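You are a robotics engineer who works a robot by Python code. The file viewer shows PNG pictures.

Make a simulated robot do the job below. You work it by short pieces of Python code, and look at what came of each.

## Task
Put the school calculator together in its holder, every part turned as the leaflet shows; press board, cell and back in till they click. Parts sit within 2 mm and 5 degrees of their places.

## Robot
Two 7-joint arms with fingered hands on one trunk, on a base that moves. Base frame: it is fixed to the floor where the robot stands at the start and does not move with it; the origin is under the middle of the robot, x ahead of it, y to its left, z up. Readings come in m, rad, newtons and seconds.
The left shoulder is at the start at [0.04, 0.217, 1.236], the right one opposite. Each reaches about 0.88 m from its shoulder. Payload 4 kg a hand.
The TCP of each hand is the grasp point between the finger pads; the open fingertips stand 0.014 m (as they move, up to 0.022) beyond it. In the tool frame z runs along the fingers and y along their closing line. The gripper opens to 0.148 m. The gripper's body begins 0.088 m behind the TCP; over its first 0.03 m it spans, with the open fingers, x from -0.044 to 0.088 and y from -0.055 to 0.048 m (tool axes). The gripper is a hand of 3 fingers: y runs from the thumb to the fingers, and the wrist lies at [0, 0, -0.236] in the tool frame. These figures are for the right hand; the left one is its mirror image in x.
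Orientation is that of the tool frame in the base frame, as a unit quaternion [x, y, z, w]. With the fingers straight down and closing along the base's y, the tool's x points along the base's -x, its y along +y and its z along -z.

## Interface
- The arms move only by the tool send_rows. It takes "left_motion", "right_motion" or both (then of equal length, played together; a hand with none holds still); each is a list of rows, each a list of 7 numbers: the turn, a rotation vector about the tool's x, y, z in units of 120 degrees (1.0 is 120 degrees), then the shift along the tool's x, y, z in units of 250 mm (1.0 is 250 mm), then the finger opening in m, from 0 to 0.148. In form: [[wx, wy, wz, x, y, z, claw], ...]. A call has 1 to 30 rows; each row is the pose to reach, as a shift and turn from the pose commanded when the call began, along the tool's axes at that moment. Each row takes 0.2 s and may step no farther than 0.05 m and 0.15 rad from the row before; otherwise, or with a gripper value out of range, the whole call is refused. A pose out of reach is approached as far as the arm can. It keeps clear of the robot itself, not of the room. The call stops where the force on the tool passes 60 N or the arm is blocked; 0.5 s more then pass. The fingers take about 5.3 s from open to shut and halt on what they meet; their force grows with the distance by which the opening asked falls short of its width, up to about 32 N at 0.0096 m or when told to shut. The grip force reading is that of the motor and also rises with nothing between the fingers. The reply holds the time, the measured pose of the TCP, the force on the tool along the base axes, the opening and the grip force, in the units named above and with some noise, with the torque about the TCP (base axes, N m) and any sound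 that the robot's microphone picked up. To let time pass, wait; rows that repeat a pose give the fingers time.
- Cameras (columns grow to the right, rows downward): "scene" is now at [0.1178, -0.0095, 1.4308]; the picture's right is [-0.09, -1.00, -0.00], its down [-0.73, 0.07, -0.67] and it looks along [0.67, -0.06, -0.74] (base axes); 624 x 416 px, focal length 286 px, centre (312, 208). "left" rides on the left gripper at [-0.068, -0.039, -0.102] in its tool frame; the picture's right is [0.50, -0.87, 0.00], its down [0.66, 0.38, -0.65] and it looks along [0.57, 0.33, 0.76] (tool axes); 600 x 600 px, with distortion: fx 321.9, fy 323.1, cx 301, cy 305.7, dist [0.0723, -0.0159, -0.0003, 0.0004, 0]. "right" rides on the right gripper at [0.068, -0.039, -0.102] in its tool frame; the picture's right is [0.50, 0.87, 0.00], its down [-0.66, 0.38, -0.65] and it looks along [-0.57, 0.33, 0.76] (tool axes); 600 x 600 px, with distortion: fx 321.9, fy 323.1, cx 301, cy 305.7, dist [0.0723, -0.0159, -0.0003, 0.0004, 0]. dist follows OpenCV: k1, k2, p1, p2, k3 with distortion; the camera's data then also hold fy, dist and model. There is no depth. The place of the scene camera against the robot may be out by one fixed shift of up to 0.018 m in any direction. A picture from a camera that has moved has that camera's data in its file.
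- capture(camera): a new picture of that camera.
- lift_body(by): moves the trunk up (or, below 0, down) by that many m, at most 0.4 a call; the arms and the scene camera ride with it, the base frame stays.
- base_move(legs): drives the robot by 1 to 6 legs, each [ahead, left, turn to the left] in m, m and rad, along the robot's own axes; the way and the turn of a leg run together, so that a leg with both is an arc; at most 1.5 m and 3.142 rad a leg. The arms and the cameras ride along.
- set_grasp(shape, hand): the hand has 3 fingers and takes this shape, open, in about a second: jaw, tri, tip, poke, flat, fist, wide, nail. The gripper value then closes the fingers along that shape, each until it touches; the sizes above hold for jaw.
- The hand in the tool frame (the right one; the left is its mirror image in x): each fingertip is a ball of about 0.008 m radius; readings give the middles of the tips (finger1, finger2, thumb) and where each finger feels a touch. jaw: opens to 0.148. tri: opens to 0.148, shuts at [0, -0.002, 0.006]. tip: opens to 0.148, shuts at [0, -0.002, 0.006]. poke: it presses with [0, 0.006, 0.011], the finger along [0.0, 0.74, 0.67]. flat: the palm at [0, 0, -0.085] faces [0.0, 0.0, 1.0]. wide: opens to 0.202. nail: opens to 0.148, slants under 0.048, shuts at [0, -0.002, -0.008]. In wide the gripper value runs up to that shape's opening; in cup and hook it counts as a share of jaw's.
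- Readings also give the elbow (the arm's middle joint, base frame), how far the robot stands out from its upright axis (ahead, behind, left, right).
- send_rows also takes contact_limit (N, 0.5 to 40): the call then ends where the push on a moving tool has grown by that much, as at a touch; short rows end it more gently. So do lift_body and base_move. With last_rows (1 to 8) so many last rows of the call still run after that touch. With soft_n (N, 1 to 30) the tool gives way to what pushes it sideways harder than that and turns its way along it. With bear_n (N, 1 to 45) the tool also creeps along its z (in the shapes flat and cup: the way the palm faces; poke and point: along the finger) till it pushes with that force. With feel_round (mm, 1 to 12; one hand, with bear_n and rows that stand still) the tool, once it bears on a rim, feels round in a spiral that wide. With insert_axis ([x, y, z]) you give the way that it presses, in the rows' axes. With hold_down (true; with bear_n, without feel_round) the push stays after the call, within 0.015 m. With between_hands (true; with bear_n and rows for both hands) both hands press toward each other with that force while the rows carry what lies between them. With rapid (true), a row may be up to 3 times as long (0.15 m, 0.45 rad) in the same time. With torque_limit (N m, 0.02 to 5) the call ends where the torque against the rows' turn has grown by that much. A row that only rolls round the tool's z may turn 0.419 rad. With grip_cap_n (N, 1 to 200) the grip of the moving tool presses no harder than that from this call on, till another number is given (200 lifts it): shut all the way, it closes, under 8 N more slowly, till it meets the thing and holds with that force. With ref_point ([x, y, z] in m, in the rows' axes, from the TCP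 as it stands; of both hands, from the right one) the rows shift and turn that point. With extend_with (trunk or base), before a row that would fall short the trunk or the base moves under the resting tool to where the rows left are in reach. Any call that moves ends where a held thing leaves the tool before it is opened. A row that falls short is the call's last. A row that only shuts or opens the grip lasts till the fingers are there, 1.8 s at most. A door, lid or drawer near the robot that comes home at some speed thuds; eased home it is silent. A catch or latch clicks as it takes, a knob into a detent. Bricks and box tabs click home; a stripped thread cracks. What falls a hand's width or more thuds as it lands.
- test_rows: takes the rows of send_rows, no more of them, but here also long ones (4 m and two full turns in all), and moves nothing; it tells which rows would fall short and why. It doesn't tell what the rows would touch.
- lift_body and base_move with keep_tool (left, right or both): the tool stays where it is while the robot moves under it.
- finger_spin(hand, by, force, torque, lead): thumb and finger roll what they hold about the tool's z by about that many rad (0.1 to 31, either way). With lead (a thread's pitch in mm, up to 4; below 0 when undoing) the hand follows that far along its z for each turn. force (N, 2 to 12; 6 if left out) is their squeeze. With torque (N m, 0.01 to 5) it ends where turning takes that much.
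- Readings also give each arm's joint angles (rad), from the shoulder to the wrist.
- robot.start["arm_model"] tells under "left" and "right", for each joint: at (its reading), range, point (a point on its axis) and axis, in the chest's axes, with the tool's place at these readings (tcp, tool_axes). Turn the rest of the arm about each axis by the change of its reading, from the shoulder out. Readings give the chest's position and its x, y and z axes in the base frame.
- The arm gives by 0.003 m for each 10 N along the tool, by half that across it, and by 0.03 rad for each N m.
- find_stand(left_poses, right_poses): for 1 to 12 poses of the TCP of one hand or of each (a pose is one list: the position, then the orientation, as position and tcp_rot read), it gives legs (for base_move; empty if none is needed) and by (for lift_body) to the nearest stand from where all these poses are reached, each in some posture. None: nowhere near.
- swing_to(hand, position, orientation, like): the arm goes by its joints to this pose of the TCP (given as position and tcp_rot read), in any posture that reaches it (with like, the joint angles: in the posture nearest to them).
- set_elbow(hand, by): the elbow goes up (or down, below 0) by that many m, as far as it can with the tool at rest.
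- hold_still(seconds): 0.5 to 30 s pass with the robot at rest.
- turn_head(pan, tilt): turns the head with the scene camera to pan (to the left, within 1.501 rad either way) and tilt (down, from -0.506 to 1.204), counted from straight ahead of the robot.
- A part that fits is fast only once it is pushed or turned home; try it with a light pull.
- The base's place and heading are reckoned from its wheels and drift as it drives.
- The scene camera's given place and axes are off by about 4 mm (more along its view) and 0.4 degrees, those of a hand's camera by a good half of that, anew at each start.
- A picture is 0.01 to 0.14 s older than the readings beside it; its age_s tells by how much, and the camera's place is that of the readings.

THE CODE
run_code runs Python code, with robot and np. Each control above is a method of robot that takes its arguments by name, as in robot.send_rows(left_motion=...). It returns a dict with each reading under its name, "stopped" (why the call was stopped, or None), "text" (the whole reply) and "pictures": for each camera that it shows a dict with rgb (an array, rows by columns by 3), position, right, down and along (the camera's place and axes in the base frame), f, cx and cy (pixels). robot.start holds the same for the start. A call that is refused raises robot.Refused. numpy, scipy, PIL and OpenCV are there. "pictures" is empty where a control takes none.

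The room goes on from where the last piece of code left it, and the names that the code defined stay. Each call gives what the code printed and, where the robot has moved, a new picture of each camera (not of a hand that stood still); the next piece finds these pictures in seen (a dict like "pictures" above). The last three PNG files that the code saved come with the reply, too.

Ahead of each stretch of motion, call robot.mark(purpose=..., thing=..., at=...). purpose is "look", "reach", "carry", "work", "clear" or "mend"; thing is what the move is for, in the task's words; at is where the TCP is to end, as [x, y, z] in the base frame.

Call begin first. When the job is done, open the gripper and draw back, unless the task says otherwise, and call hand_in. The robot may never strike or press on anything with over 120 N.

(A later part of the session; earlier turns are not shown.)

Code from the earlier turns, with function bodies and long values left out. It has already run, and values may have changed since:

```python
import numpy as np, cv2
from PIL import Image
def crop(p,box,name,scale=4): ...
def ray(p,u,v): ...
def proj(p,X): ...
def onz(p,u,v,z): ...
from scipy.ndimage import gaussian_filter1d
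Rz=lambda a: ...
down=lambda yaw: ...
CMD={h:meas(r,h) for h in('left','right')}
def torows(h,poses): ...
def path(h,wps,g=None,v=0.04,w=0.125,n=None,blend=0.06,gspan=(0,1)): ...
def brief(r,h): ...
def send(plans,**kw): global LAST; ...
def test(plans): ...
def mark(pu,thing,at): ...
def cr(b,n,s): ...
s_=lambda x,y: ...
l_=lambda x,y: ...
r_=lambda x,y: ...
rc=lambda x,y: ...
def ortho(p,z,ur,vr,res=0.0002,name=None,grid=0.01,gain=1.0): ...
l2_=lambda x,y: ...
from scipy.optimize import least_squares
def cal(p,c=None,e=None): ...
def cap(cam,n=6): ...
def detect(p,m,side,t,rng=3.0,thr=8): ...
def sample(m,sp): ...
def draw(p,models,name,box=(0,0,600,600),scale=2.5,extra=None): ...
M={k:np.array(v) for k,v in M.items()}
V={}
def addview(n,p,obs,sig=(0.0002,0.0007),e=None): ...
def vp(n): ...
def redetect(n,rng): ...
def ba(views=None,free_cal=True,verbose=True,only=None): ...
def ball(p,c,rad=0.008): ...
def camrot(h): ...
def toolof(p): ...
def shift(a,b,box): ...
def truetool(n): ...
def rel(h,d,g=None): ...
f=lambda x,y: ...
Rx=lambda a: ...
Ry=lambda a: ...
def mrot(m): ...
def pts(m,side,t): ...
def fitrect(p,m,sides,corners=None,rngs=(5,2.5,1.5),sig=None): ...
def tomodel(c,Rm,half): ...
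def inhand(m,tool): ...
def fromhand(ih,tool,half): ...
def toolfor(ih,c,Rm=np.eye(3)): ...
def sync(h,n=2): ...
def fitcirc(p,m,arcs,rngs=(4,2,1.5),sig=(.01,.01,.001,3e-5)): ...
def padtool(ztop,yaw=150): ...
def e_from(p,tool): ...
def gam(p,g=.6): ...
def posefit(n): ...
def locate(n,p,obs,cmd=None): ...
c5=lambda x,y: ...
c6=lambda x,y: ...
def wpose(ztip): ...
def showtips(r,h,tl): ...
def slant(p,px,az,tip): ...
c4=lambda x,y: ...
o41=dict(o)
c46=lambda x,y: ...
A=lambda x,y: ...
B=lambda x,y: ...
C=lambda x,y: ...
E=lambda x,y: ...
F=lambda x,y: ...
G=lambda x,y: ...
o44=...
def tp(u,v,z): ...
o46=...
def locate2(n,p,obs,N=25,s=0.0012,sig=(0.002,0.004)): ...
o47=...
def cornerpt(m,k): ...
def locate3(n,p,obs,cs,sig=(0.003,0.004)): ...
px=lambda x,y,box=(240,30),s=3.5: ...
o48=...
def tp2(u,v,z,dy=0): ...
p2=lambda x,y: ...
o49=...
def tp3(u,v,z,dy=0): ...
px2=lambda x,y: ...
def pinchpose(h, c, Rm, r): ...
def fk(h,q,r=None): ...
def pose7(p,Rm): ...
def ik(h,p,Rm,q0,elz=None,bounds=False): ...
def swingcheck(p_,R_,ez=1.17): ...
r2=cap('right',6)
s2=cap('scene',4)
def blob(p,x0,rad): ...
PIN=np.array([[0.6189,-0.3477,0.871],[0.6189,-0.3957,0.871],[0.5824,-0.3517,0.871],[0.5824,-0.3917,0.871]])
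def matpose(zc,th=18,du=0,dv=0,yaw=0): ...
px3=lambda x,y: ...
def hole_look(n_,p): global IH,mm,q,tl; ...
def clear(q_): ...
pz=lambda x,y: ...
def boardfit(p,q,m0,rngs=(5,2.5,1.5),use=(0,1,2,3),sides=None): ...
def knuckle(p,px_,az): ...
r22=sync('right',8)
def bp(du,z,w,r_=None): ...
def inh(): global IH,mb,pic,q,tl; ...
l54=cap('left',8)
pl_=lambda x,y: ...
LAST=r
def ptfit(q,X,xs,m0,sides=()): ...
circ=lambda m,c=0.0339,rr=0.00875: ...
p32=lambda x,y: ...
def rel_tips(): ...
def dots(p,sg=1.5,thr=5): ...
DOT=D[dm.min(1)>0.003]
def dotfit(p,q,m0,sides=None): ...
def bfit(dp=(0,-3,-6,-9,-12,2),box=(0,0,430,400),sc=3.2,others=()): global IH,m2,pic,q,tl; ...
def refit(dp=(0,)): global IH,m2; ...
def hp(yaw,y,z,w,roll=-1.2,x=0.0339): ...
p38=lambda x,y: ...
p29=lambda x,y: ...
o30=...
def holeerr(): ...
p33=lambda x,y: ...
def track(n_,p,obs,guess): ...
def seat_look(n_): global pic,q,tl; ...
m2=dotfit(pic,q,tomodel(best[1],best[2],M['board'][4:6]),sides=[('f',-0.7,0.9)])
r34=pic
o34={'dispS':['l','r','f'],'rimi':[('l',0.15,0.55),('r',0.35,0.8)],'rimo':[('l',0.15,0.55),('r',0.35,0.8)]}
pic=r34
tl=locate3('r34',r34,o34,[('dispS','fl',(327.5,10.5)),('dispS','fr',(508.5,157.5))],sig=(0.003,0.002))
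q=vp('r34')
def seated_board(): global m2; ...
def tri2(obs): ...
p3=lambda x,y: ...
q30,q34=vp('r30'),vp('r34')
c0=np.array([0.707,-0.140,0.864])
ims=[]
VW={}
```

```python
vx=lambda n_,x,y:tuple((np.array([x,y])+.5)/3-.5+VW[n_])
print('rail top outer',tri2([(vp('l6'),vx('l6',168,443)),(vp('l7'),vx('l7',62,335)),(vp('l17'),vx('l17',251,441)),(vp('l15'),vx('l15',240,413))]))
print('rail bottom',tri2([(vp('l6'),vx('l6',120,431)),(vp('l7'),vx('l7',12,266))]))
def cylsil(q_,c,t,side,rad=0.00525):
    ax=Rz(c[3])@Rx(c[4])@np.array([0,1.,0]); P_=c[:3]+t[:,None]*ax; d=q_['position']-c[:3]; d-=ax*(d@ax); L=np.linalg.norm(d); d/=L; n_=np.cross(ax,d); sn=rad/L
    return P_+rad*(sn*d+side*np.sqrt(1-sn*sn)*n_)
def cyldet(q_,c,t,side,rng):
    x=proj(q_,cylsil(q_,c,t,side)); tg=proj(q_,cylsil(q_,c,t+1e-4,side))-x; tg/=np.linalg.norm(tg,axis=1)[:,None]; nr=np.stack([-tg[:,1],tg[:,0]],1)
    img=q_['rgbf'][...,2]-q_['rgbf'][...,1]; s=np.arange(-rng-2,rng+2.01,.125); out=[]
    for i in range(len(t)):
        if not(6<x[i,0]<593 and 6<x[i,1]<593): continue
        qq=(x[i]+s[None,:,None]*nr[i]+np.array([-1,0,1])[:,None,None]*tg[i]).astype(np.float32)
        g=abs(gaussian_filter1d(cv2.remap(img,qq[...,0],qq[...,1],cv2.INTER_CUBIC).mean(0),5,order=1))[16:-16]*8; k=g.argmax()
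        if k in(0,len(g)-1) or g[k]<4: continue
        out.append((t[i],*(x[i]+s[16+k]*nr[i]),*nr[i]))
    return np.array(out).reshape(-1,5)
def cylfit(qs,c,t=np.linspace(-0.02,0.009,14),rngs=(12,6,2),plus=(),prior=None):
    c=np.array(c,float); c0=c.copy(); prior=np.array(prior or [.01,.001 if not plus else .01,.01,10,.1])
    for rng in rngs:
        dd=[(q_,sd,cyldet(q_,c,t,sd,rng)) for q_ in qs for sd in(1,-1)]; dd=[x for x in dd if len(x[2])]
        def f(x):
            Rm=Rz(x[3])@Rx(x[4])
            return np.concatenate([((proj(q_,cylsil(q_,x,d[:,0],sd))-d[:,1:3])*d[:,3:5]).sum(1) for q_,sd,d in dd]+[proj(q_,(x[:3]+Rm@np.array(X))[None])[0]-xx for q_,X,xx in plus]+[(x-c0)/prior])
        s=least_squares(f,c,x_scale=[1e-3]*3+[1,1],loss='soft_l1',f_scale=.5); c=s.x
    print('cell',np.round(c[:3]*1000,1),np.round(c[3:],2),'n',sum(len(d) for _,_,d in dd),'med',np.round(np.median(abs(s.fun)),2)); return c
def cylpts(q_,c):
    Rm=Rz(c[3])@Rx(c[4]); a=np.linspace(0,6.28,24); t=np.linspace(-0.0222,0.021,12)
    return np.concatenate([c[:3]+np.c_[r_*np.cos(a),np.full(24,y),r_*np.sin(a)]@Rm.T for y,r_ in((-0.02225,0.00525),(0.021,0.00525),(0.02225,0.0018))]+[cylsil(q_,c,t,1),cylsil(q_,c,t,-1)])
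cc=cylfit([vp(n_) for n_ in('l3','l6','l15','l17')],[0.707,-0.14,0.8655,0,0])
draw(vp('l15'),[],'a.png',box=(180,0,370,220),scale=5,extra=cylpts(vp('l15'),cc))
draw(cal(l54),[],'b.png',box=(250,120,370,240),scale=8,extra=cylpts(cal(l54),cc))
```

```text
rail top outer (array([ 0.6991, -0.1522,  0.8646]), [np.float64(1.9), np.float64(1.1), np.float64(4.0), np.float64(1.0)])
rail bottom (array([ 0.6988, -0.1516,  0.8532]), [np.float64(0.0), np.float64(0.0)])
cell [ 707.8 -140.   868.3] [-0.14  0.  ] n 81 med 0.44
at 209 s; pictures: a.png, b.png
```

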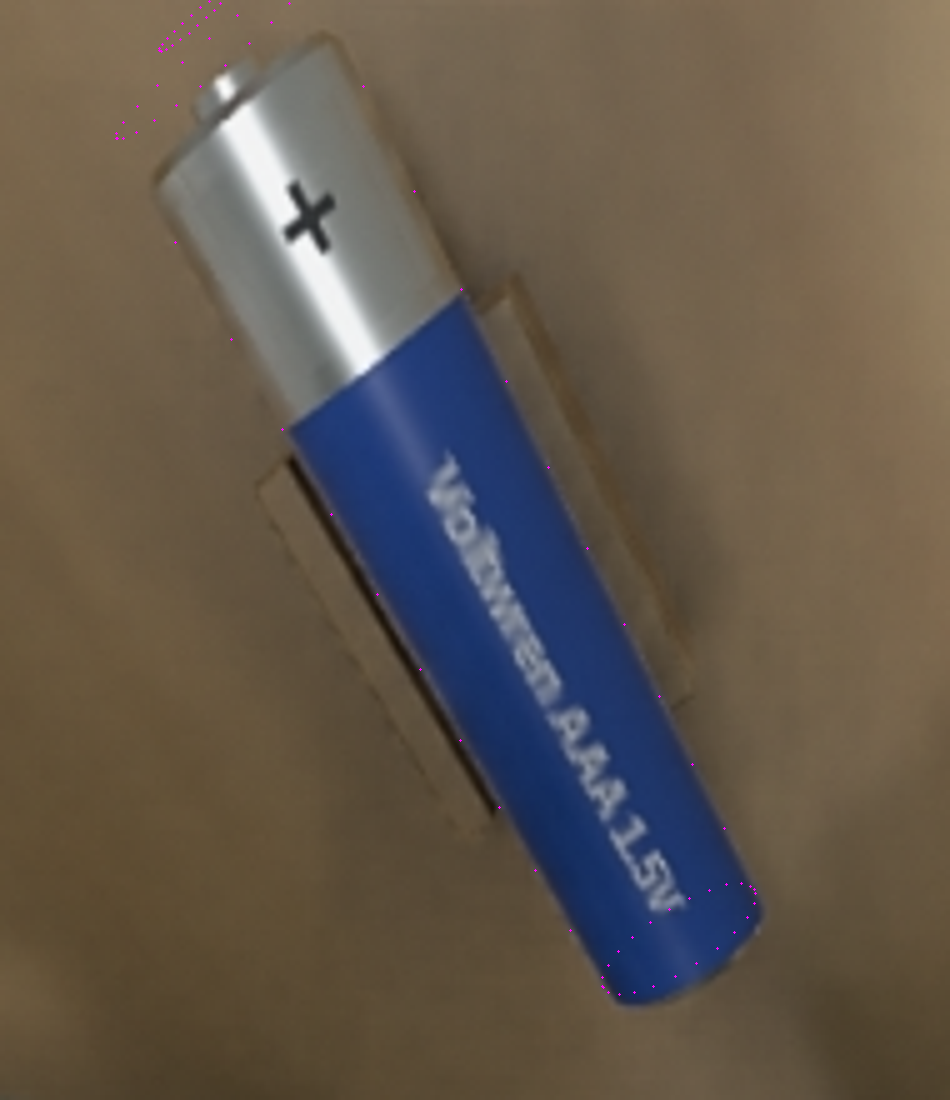

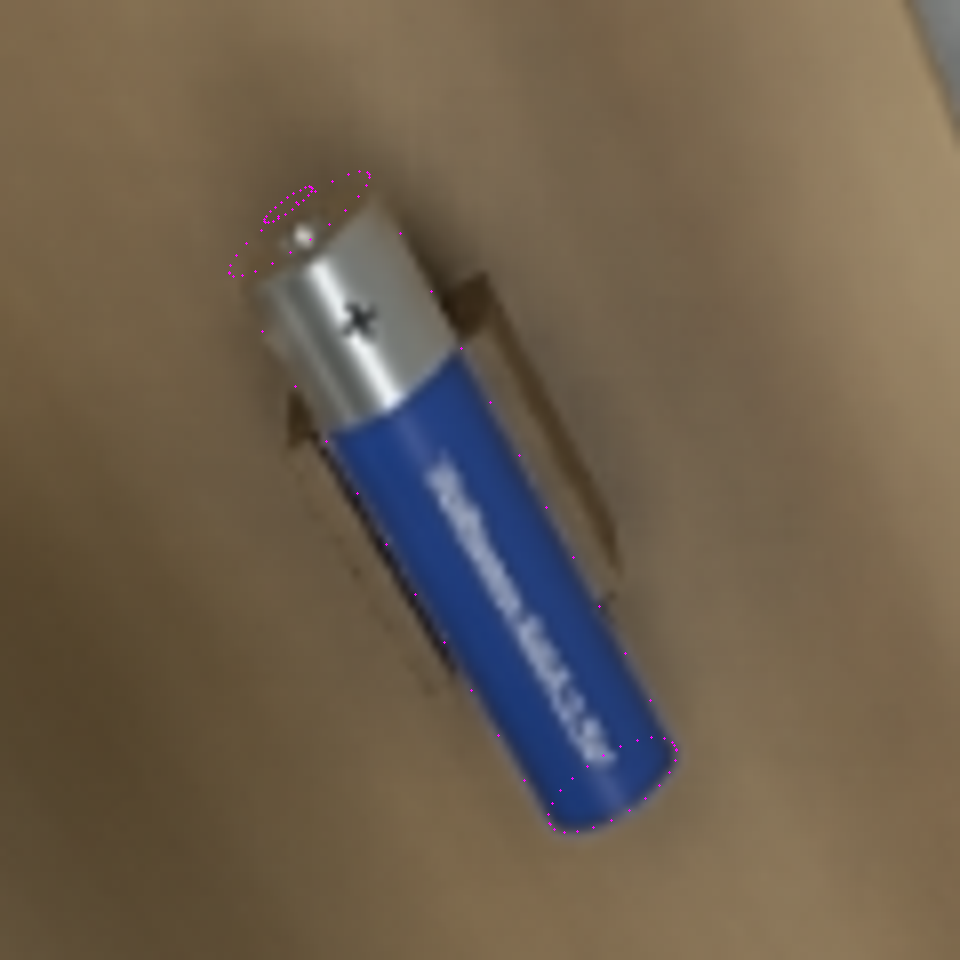

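```python
qs=[vp(n_) for n_ in('l2','l3','l4','l6','l7','l15','l17')]+[cal(l54)]
t_=np.linspace(-0.02,0.007,14); x=np.r_[cc[0],cc[2],0,0.00525]
mk=lambda x:np.array([x[0],-0.141,x[1],x[2],0])
for rng in(10,4):
    dd=[(i,q_,sd,cyldet(q_,mk(x),t_,sd,rng)) for i,q_ in enumerate(qs) for sd in(1,-1)]; dd=[y for y in dd if len(y[3])>2]
    g=lambda x:[((proj(q_,cylsil(q_,mk(x),d[:,0],sd,x[3]))-d[:,1:3])*d[:,3:5]).sum(1) for i,q_,sd,d in dd]
    x=least_squares(lambda x:np.concatenate(g(x)),x,x_scale=[1e-3,1e-3,1,1e-3],loss='soft_l1').x
print(x,[(y[0],y[2],len(e),round(float(np.median(e)),1)) for y,e in zip(dd,g(x))])
print('plus',tri2([(vp('l15'),px(309,217,(180,0),5)),(cal(l54),px(359,318,(250,120),8)),(vp('l17'),vx('l17',145,47))]))
print('rail top outer',tri2([(vp('l6'),vx('l6',168,443)),(vp('l7'),vx('l7',62,335)),(vp('l15'),vx('l15',240,413))]))
for nm,xx,dz in (('nub',(222,68),0.0018),('rim+',(228,115),0.00525),('rim-',(700,982),0.00525),('band',(373,362),0.00525),('plus',(309,217),0.00525)): print(nm,onz(vp('l15'),*px(*xx,(180,0),5),x[1]+dz))
for xx in((258,487),(509,287),(688,699),(474,838)): print('rail',onz(vp('l15'),*px(*xx,(180,0),5),0.864))
cc=mk(x)
ims=[]
for n_ in('l2','l6'):
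    q_=vp(n_); c=np.round(proj(q_,cc[None,:3])[0]).astype(int); h_=45 if n_=='l2' else 90
    draw(q_,[],'t.bmp',box=(c[0]-h_,max(c[1]-h_,0),c[0]+h_,max(c[1]-h_,0)+2*h_),scale=315/h_,extra=cylpts(q_,cc)); ims.append(np.array(Image.open('t.bmp')))
Image.fromarray(np.hstack(ims)).save('a.png')
```

```text
[ 0.7078  0.8683 -0.1928  0.0051] [(0, 1, 10, -0.3), (0, -1, 14, -0.5), (1, -1, 10, 0.2), (2, -1, 10, 0.2), (3, 1, 9, 0.0), (3, -1, 12, -0.1), (4, -1, 3, 1.2), (5, 1, 14, -0.4), (5, -1, 14, -0.4), (6, 1, 14, 0.5), (6, -1, 14, 0.3), (7, 1, 14, 0.0), (7, -1, 14, 0.1)]
plus (array([ 0.7082, -0.1259,  0.8676]), [np.float64(4.1), np.float64(0.1), np.float64(4.7)])
rail top outer (array([ 0.699 , -0.1519,  0.8647]), [np.float64(0.7), np.float64(0.2), np.float64(0.4)])
nub [ 0.7083 -0.1196  0.8701]
rim+ [ 0.7081 -0.1212  0.8735]
rim- [ 0.7085 -0.1633  0.8735]
band [ 0.7087 -0.1307  0.8735]
plus [ 0.7092 -0.1254  0.8735]
rail [ 0.699  -0.1322  0.864 ]
rail [ 0.7148 -0.132   0.864 ]
rail [ 0.714  -0.1523  0.864 ]
rail [ 0.6993 -0.1524  0.864 ]
at 209 s; pictures: a.png
```

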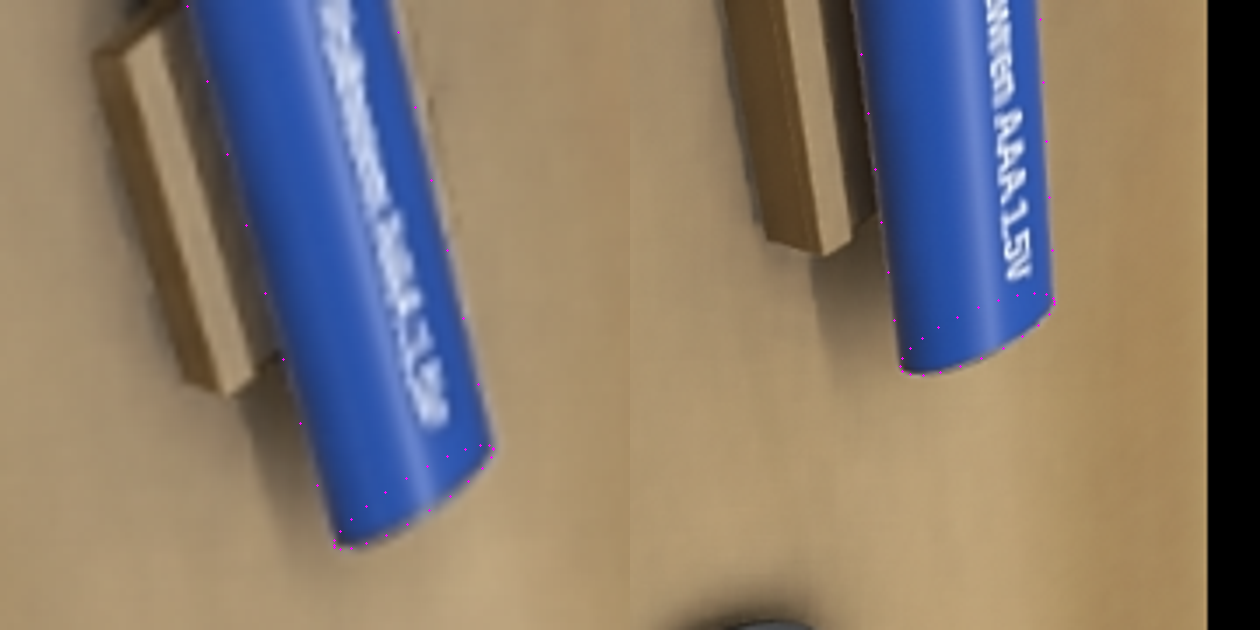

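```python
cc=np.array([0.7078,-0.14145,0.8683,-0.2,0]); pc=np.array([0.7031,-0.1423,0.8649])
CMD['right']=(CMD['right'][0],CMD['right'][1])
mark('reach','cell',pc)
n=6
pr=path('right',[((0.595,-0.378,0.897),down(178)),((0.600,-0.45,0.915),down(165))],g=0.045,n=n,gspan=(0.1,1))
pl=path('left',[(pc+[0,0,0.018],down(90))],g=0.030,n=n)
r=send({'left':pl,'right':pr})
qq=np.array(LAST['right_joint angles']); print(clear(qq))
l55=sync('left',8); r35=cap('right',4)
def cylpts(q_,c):
    Rm=Rz(c[3])@Rx(c[4]); a=np.linspace(0,6.28,24); t=np.linspace(-0.0218,0.020,12)
    return np.concatenate([c[:3]+np.c_[r_*np.cos(a),np.full(24,y),r_*np.sin(a)]@Rm.T for y,r_ in((-0.02185,0.00515),(0.02025,0.00515),(0.02185,0.0018),(0.0107,0.00515))]+[cylsil(q_,c,t,1),cylsil(q_,c,t,-1)])
cylsil.__defaults__=(0.00515,)
q=cal(l55); tl=toolof(l55)
draw(q,[M['Lmat']],'a.png',box=(150,80,450,380),scale=4,extra=np.concatenate([cylpts(q,cc)]+[ball(q,tl[0]+tl[1]@np.array(t)) for t in LAST['left_fingertips']]))
```

```text
t=211.0 stop=None left p=[ 0.7039 -0.1427  0.884 ] yaw=89.63 tilt=[0.1808 0.1411] F=[-0.1706  0.1445 -0.6   ] Tq=[ 0.005  -0.0218 -0.01  ] w=0.0289 gf=0.1
   tips [[-0.021, 0.0127, -0.0076], [0.0197, 0.0119, -0.0077], [-0.0002, -0.0229, -0.0079]] q [1.471, 0.529, -2.028, 1.477, -1.967, 1.248, 0.634]
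   extra {"left joints allow a turn about the tool's z of": [3.665, -2.793], "right joints allow a turn about the tool's z of": [3.84, -2.967]}
    []
t=211.0 stop=None right p=[ 0.6003 -0.4512  0.9146] yaw=165.05 tilt=[-0.1086  0.5008] F=[-0.3364 -0.5356  0.    ] Tq=[-0.0145 -0.0171  0.02  ] w=0.0471 gf=0.0
   tips [[0.026, 0.0152, -0.0074], [-0.0256, 0.0152, -0.0076], [-0.0001, -0.0298, -0.0076]] q [1.532, 0.471, -2.049, 1.92, -2.159, 1.325, -0.182]
   extra {"left joints allow a turn about the tool's z of": [3.665, -2.793], "right joints allow a turn about the tool's z of": [3.84, -2.967]}
    []
(array([ 0.55 , -0.694,  1.279]), 0.162, 0.141)
read [ 703.6 -142.4  883.3] 89.57 [0.18 0.17]  cmd [ 703.1 -142.3  882.9] 90.0 [ 0. -0.]
at 211 s; pictures: scene, right, left, a.png
```

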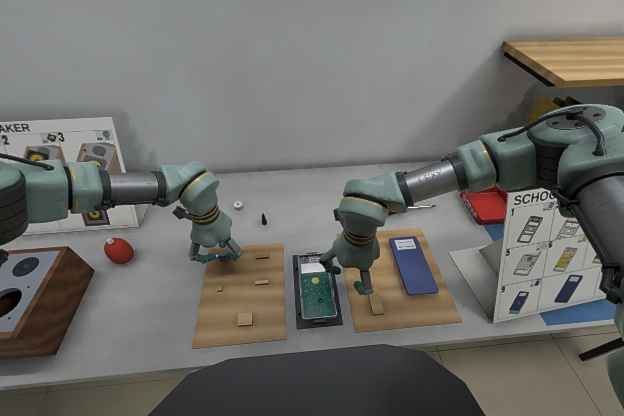

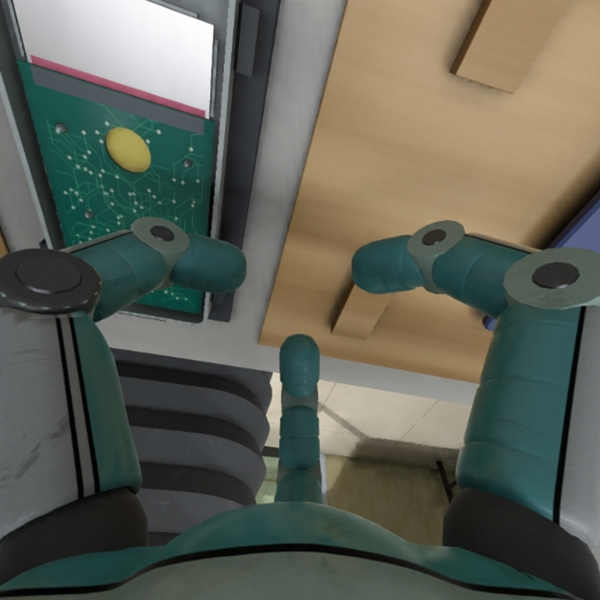

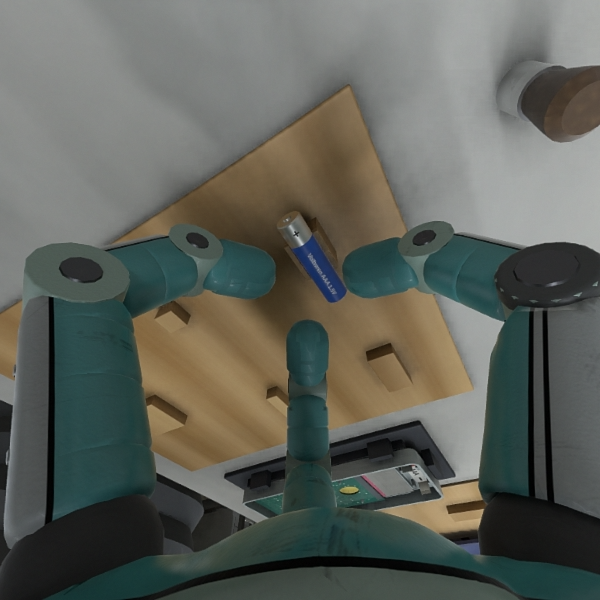

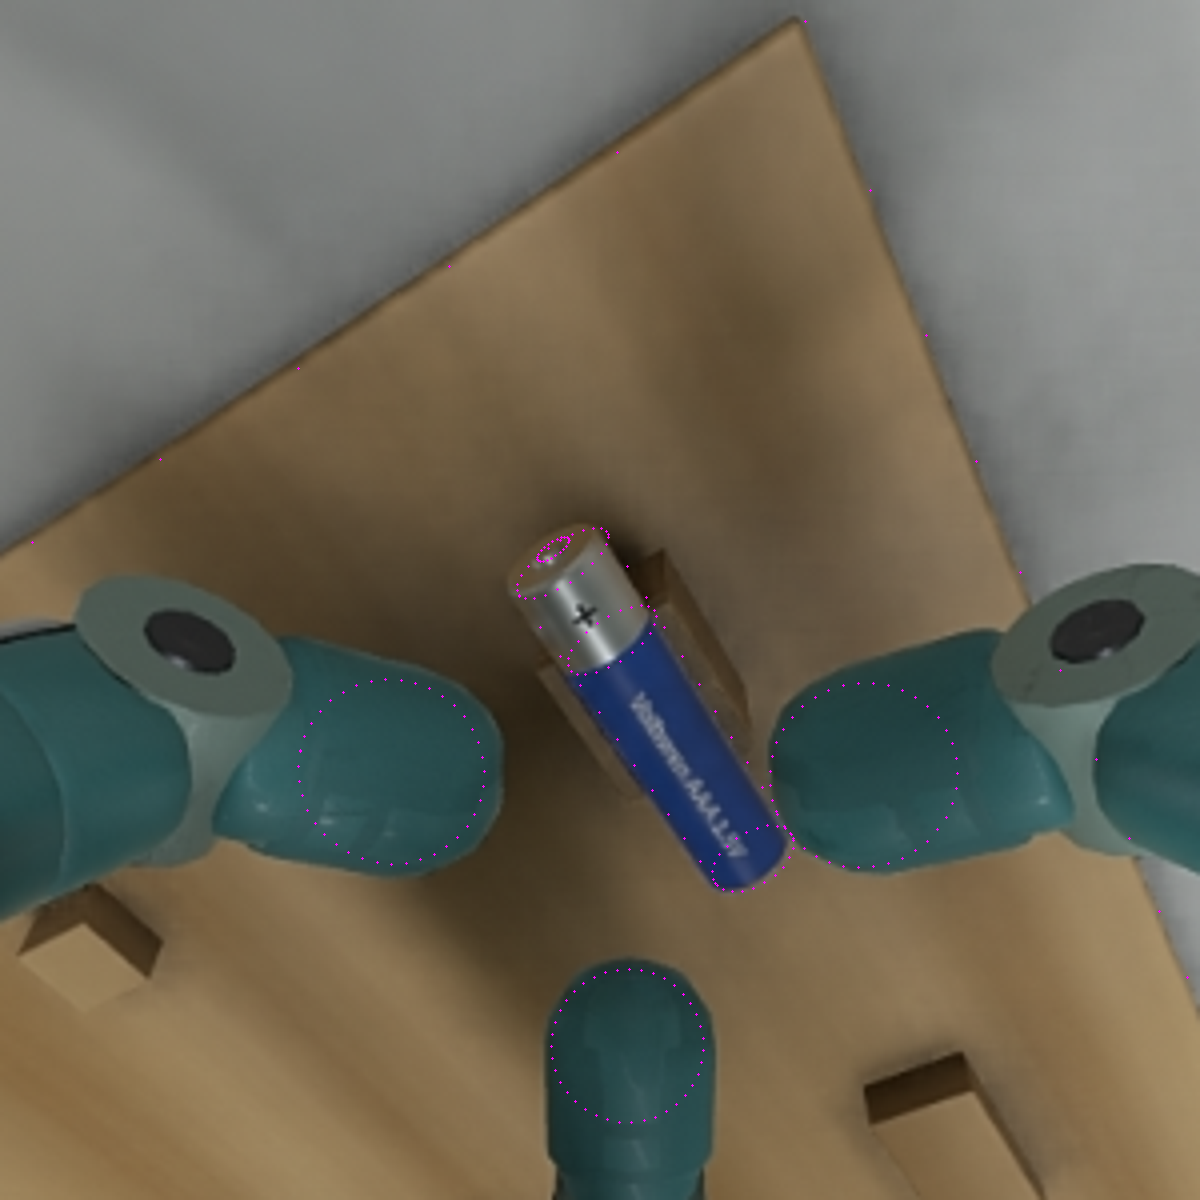

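```python
import inspect
l56=cap('left',4); s56=cap('scene',4)
crop(l56,(0,0,600,600),'a.png',1.6); crop(s56,(0,0,624,416),'b.png',2.2)
r56=cap('right',4); crop(r56,(0,0,600,600),'c.png',1.6)
print(LAST['text'])
```

```text
t: 211.0
left_position: [0.7177, 0.028, 0.884]
left_tcp_rot: [0.784, -0.62, -0.002, 0.0]
left_ft_force: [-0.2, 0.1, -0.6]
left_ft_torque: [0.01, -0.02, -0.01]
left_width: 0.0289
left_grip_force: 0.1
left_shape: nail
left_fingertips: [[-0.021, 0.0127, -0.0076], [0.0197, 0.0119, -0.0077], [-0.0002, -0.0229, -0.0079]]
left_joint angles: [1.471, 0.529, -2.028, 1.477, -1.967, 1.248, 0.634]
left_elbow: [0.519, 0.168, 1.2613]
right_position: [0.6901, -0.2963, 0.9146]
right_tcp_rot: [1.0, -0.011, -0.004, 0.002]
right_ft_force: [-0.2, -0.6, 0.0]
right_ft_torque: [-0.01, -0.02, 0.02]
right_width: 0.0471
right_grip_force: 0.0
right_shape: nail
right_fingertips: [[0.026, 0.0152, -0.0074], [-0.0256, 0.0152, -0.0076], [-0.0001, -0.0298, -0.0076]]
right_joint angles: [1.532, 0.471, -2.049, 1.92, -2.159, 1.325, -0.182]
right_elbow: [0.7008, -0.5462, 1.2782]
left joints allow a turn about the tool's z of: [3.665, -2.793]
right joints allow a turn about the tool's z of: [3.84, -2.967]
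trunk travel left (down, up): [-0.477, 0.028]
robot x, y, heading: [0.2479, -0.2814, 0.237]
stands out: [0.604, 0.276, 0.458, 0.431]
chest position: [0.2537, -0.2829, 1.3053]
chest axes: [[0.9724, 0.2333, -0.005], [-0.2333, 0.9724, -0.0003], [0.0048, 0.0014, 1.0]]
head pan, tilt: [-0.093, 0.826]
at 211 s; pictures: a.png, b.png, c.png
```

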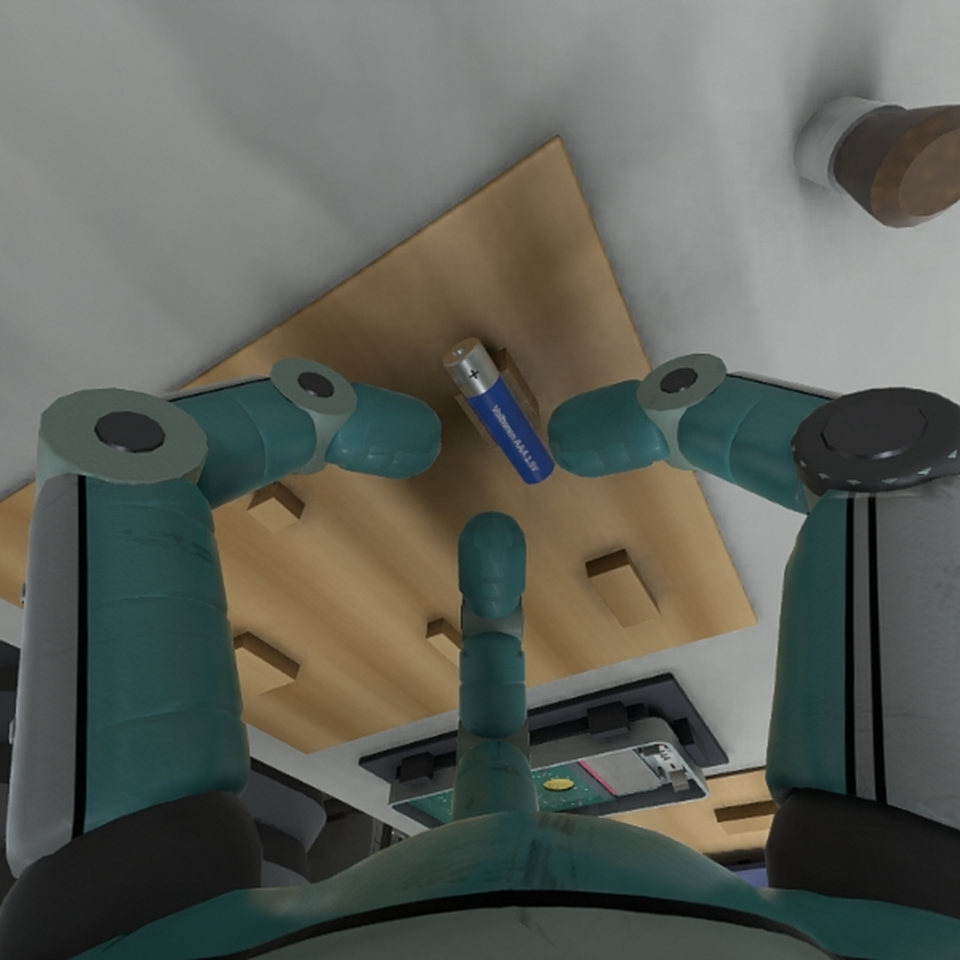

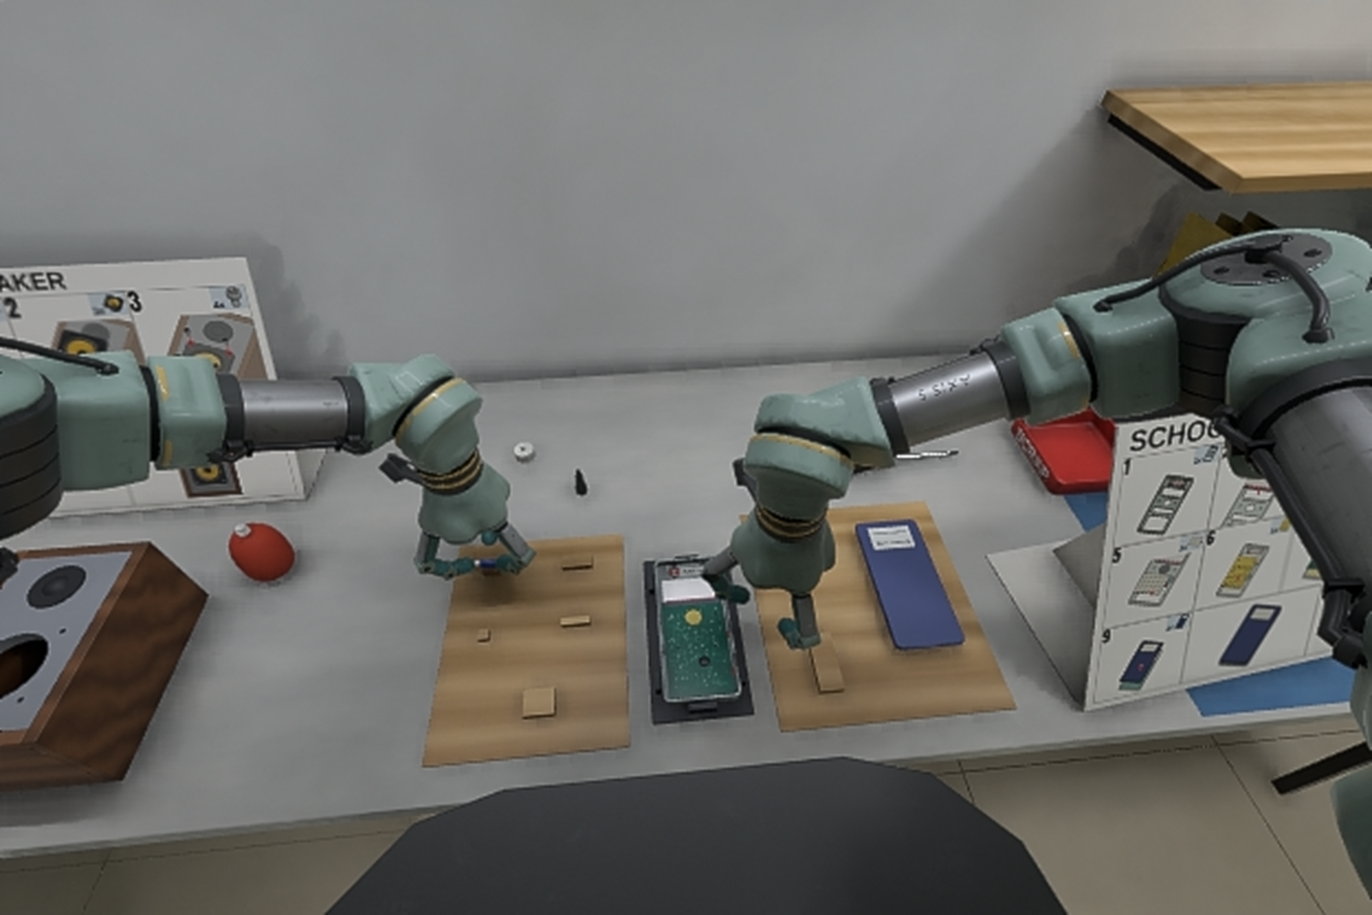

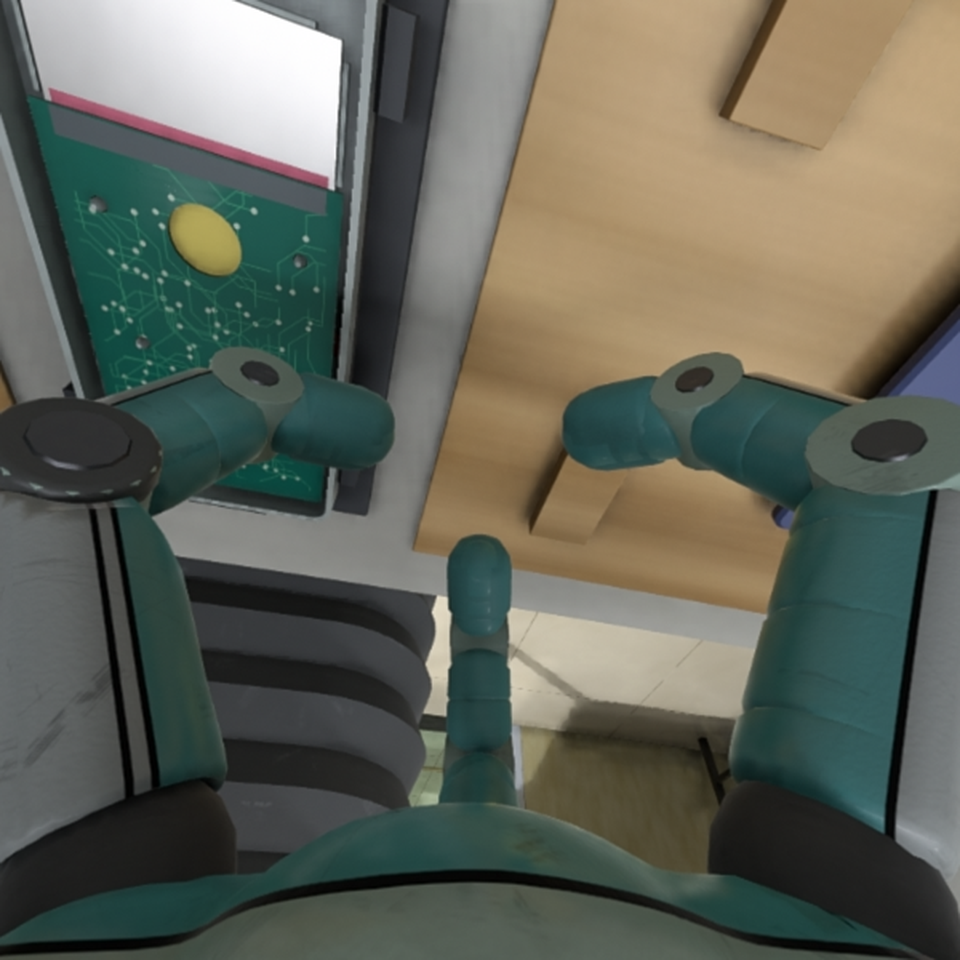

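```python
pc=np.array([0.7031,-0.1423,0.8649])
mark('reach','cell',pc)
rows=path('left',[(pc,down(90))],g=0.028,n=4)
r=send({'left':rows},grip_cap_n=3)
l57=sync('left',4)
draw(l57,[],'a.png',(180,170,420,410),4,extra=cylpts(l57,cc))
showtips(r,'left',toolof(l57))
```

```text
t=212.5 stop=None left p=[ 0.7043 -0.1427  0.8659] yaw=89.63 tilt=[0.1808 0.1411] F=[-0.3862 -0.3176 -0.1   ] Tq=[0.0145 0.0171 0.02  ] w=0.0274 gf=0.0
   tips [[-0.0192, 0.0108, -0.0076], [0.0179, 0.0111, -0.0076], [-0.0002, -0.0219, -0.0078]] q [1.435, 0.515, -2.028, 1.442, -1.974, 1.222, 0.632]
   extra {"left joints allow a turn about the tool's z of": [3.665, -2.793]}
    []
read [ 704.9 -143.4  866.3] 89.57 [0.2  0.18]  cmd [ 703.1 -142.3  864.9] 90.0 [-0.  0.]
[ 694.3115 -124.1423  873.995 ] None
[ 693.7355 -161.2388  873.8678] None
[ 726.8697 -143.3852  874.0233] None
at 212 s; pictures: scene, left, a.png
```

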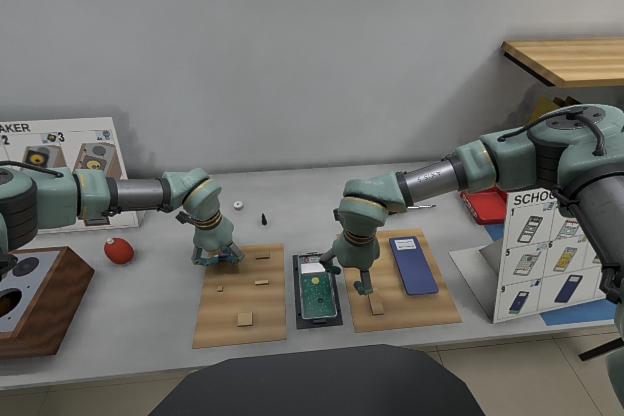

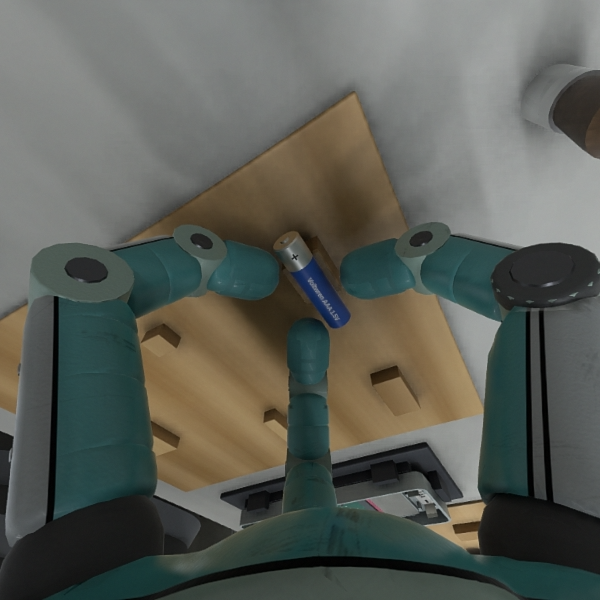

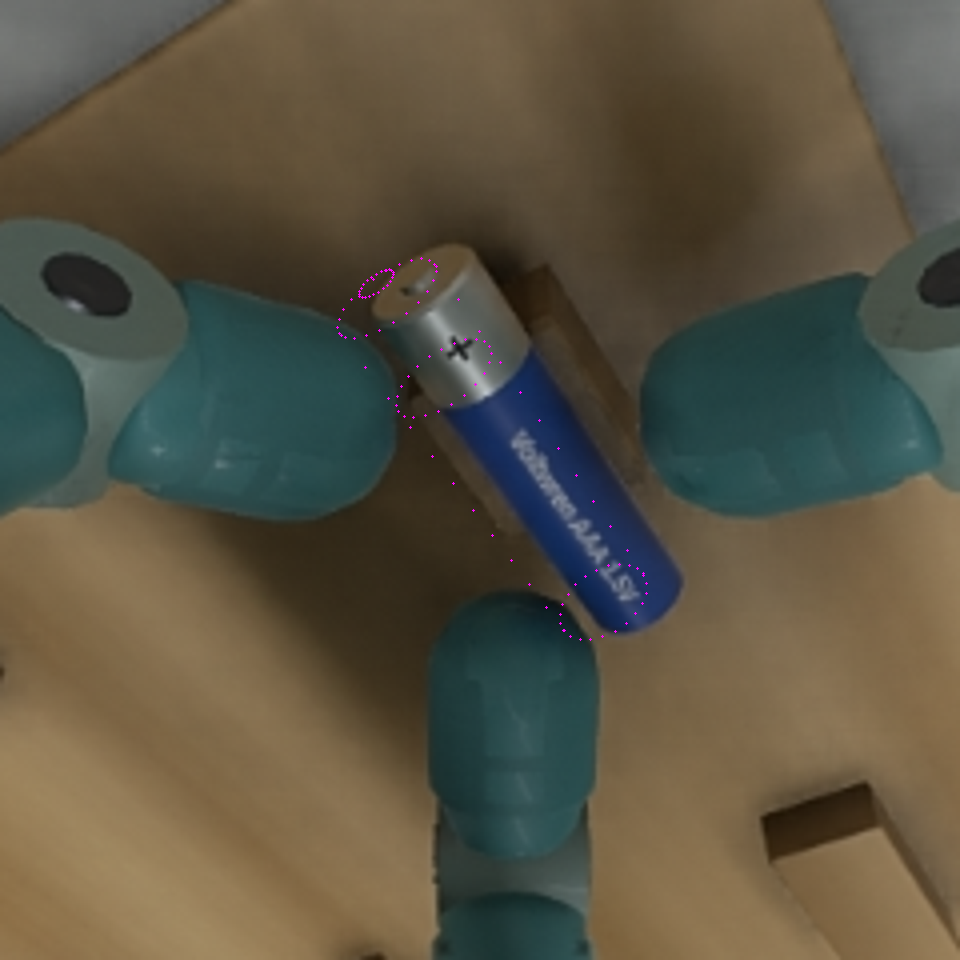

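```python
q57=cal(l57); t57=toolof(l57)
c57=cylfit([q57],cc+np.array([0.0015,-0.001,0.001,0,0]),prior=[.01,.001,.001,10,.1])
draw(q57,[M['Lmat']],'a.png',(180,170,420,410),4,extra=cylpts(q57,c57))
print((c57[:3]-t57[0])*1000)
print(o30,o34)
```

```text
cell [ 708.4 -142.4  868.2] [0.12 0.  ] n 28 med 0.13
[3.4921 0.9456 1.8723]
{'dispS': ['l', 'r', 'f'], 'rimi': [('l', 0.45, 0.85), ('r', 0.55, 0.85), ('f', -0.7, 0.35)], 'rimo': [('l', 0.3, 0.85), ('r', 0.55, 0.88), ('f', -0.7, 0.3)]} {'dispS': ['l', 'r', 'f'], 'rimi': [('l', 0.15, 0.55), ('r', 0.35, 0.8)], 'rimo': [('l', 0.15, 0.55), ('r', 0.35, 0.8)]}
at 212 s; pictures: a.png
```

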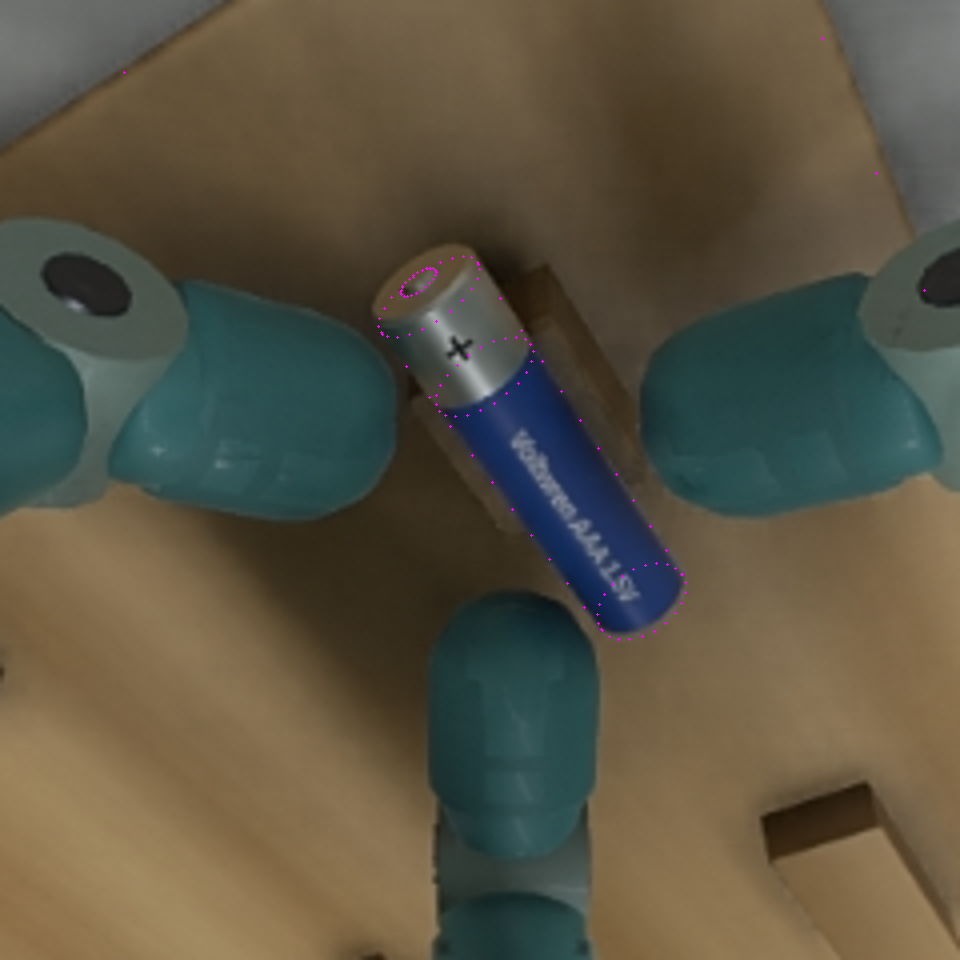

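```python
print(o41,o44,o46,o47,o48,o49)
draw(q57,[M['Lmat'],M['hold'],M['rimo']],'a.png',(0,0,600,600),2,extra=cylpts(q57,c57))
print([k for k in V])
```

```text
{'tealS': [('l', -0.9, -0.45), ('r', -0.9, -0.15)], 'rimi': [('r', -0.3, 0.4), ('l', -0.88, -0.5), ('l', -0.1, 0.3)], 'hold': [('n', 0.5, 0.9)], 'Rmat': [('n', 0.6, 0.95), ('n', -0.9, -0.1)], 'wwin': [('l', -0.9, 0.3), ('n', 0.75, 0.95)]} {'tealS': [('l', -0.9, -0.45), ('r', -0.9, -0.3), ('r', 0.65, 0.9), ('l', 0.65, 0.9), ('f', 0.6, 0.9), ('f', -0.9, -0.6)], 'rimi': [('r', -0.85, 0.4), ('l', -0.88, -0.4), ('n', -0.8, -0.5), ('n', 0.4, 0.75)], 'hold': [('n', 0.5, 0.9)], 'Rmat': [('n', 0.6, 0.95), ('n', -0.9, -0.1)]} {'tealS': [('r', -0.9, -0.5), ('r', 0.65, 0.9), ('f', 0.6, 0.9), ('f', -0.9, -0.6)], 'rimi': [('r', -0.85, -0.1), ('l', -0.88, -0.4), ('n', -0.75, 0.75)], 'hold': [('n', 0.35, 0.9), ('n', -0.9, -0.4)], 'Rmat': [('n', 0.6, 0.95), ('n', -0.9, -0.1)]} {'rimi': [('r', -0.85, -0.1), ('l', -0.88, -0.2), ('n', -0.75, 0.75)], 'hold': [('n', 0.35, 0.9), ('n', -0.9, -0.4)], 'Rmat': [('n', 0.6, 0.95), ('l', -0.95, -0.2)], 'teal2': [('r', -0.9, 0.5), ('l', -0.9, 0.2), ('n', 0.1, 0.9)]} {'teal2': [('r', -0.9, 0.9), ('l', -0.9, 0.9), ('n', 0.1, 0.9), ('f', 0.1, 0.9)], 'rimi': [('r', -0.85, 0.1), ('l', -0.88, 0.0), ('n', -0.75, 0.75)], 'hold': [('n', 0.35, 0.9), ('n', -0.9, -0.4)], 'Rmat': [('n', 0.6, 0.95), ('l', -0.95, -0.2)]} {'teal2': [('l', -0.9, 0.8), ('n', -0.1, 0.9), ('f', 0.0, 0.8)], 'rimi': [('r', -0.85, -0.1), ('l', -0.88, 0.0), ('n', -0.75, 0.75)], 'hold': [('n', 0.35, 0.9), ('n', -0.9, -0.4)], 'Rmat': [('n', 0.6, 0.95), ('l', -0.95, -0.2)]}
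['l1', 'l2', 'l3', 'l4', 'l6', 'l7', 'l10', 'l11', 'l12', 'l13', 'l14', 'l15', 'l17', 'l18', 'l19', 'l20', 'l21', 'l22', 'l23', 'l24', 'l25', 'l26', 'l27', 'l28', 'l29', 'l30', 'l31', 'l32', 'l33', 'l34', 'l35', 'l36', 'l37', 'l38', 'l39', 'l40', 'l41', 'l42', 'l43', 'l44', 'l46', 'l47', 'l48', 'l49', 'l50', 'l51', 'l52', 'r3', 'r4', 'r5', 'r6', 'r8', 'r9', 'r10', 'r11', 'r12', 'r13', 'r15', 'r17', 'r18', 'r21', 'r22', 'r24', 'r25', 'r30', 'r31', 'r32', 'r33', 'r34']
at 212 s; pictures: a.png
```

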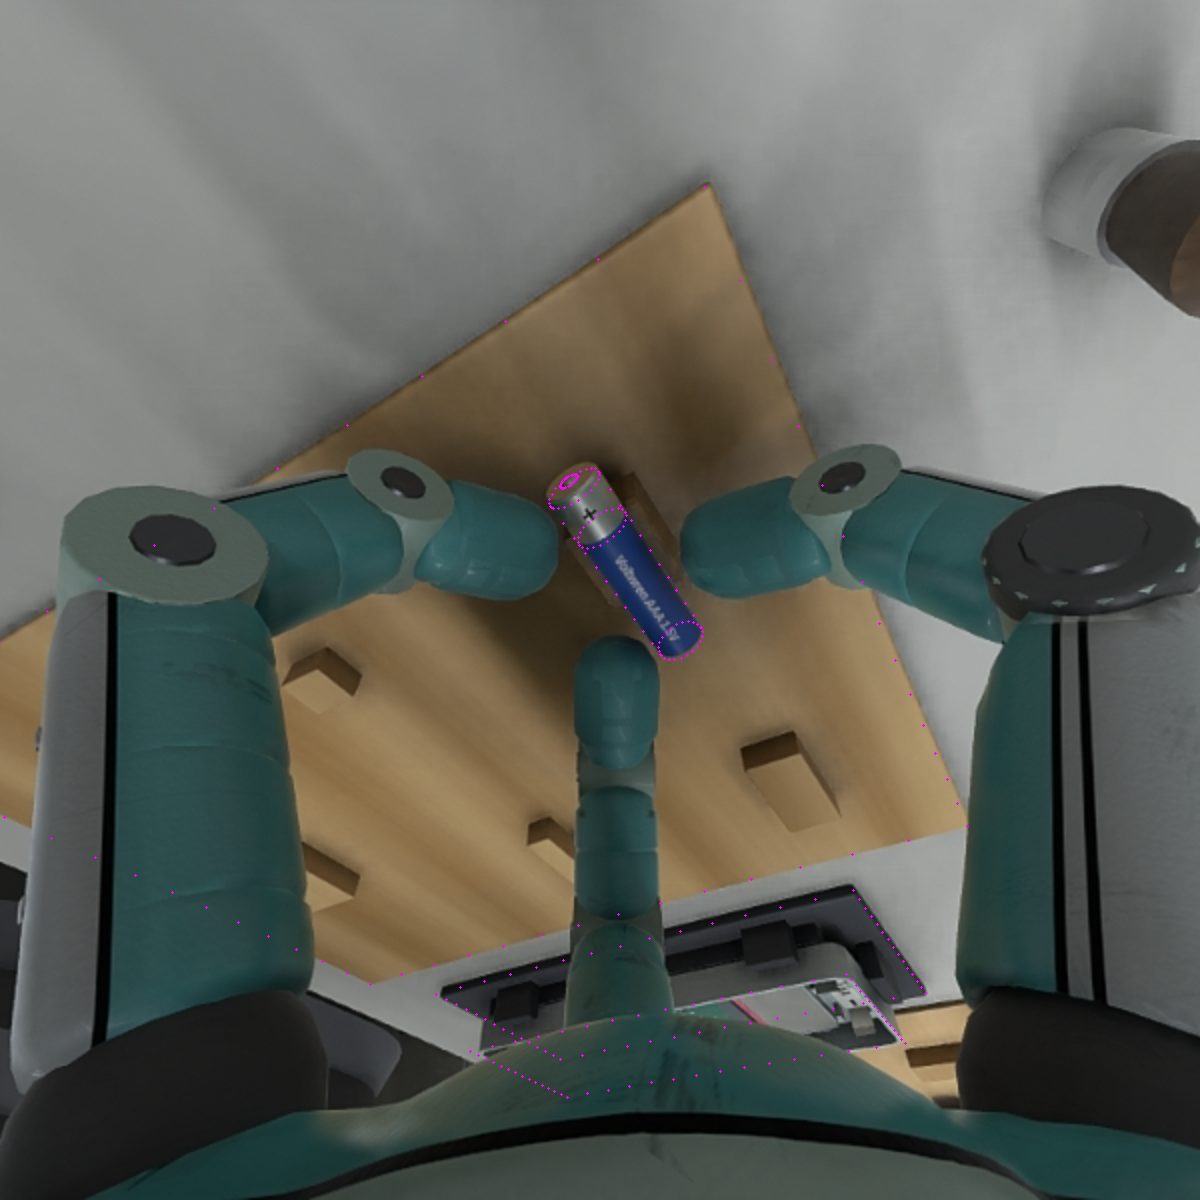

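```python
o57={'Lmat':[('l',0.2,0.95),('f',0.6,0.95),('f',-0.9,-0.1),('r',0.45,0.95),('r',-0.95,-0.25)]}
tl=locate3('l57',l57,o57,[('Lmat','fl',(353.5,92.5)),('Lmat','nr',(185,492))],sig=(0.0012,0.002))
q57=cal(l57,e=V['l57']['e'])
c57=cylfit([q57],cc,prior=[.01,.001,.0003,10,.1]); print((c57[:3]-tl[0])*1000)
draw(q57,[M['Lmat']],'a.png',(180,170,420,410),4,extra=cylpts(q57,c57))
```

```text
corner res [-0.1  0.   0.  -0.1]
l57 inliers 65 / 70 [-0.7  0.1  0.2  0.2 -0.   0.3]
true tool [ 704.2 -143.2  866.2] 89.56 [0.2  0.17]
cell [ 707.8 -141.4  868.3] [0.02 0.  ] n 28 med 0.13
[3.5476 1.744  2.0191]
at 212 s; pictures: a.png
```

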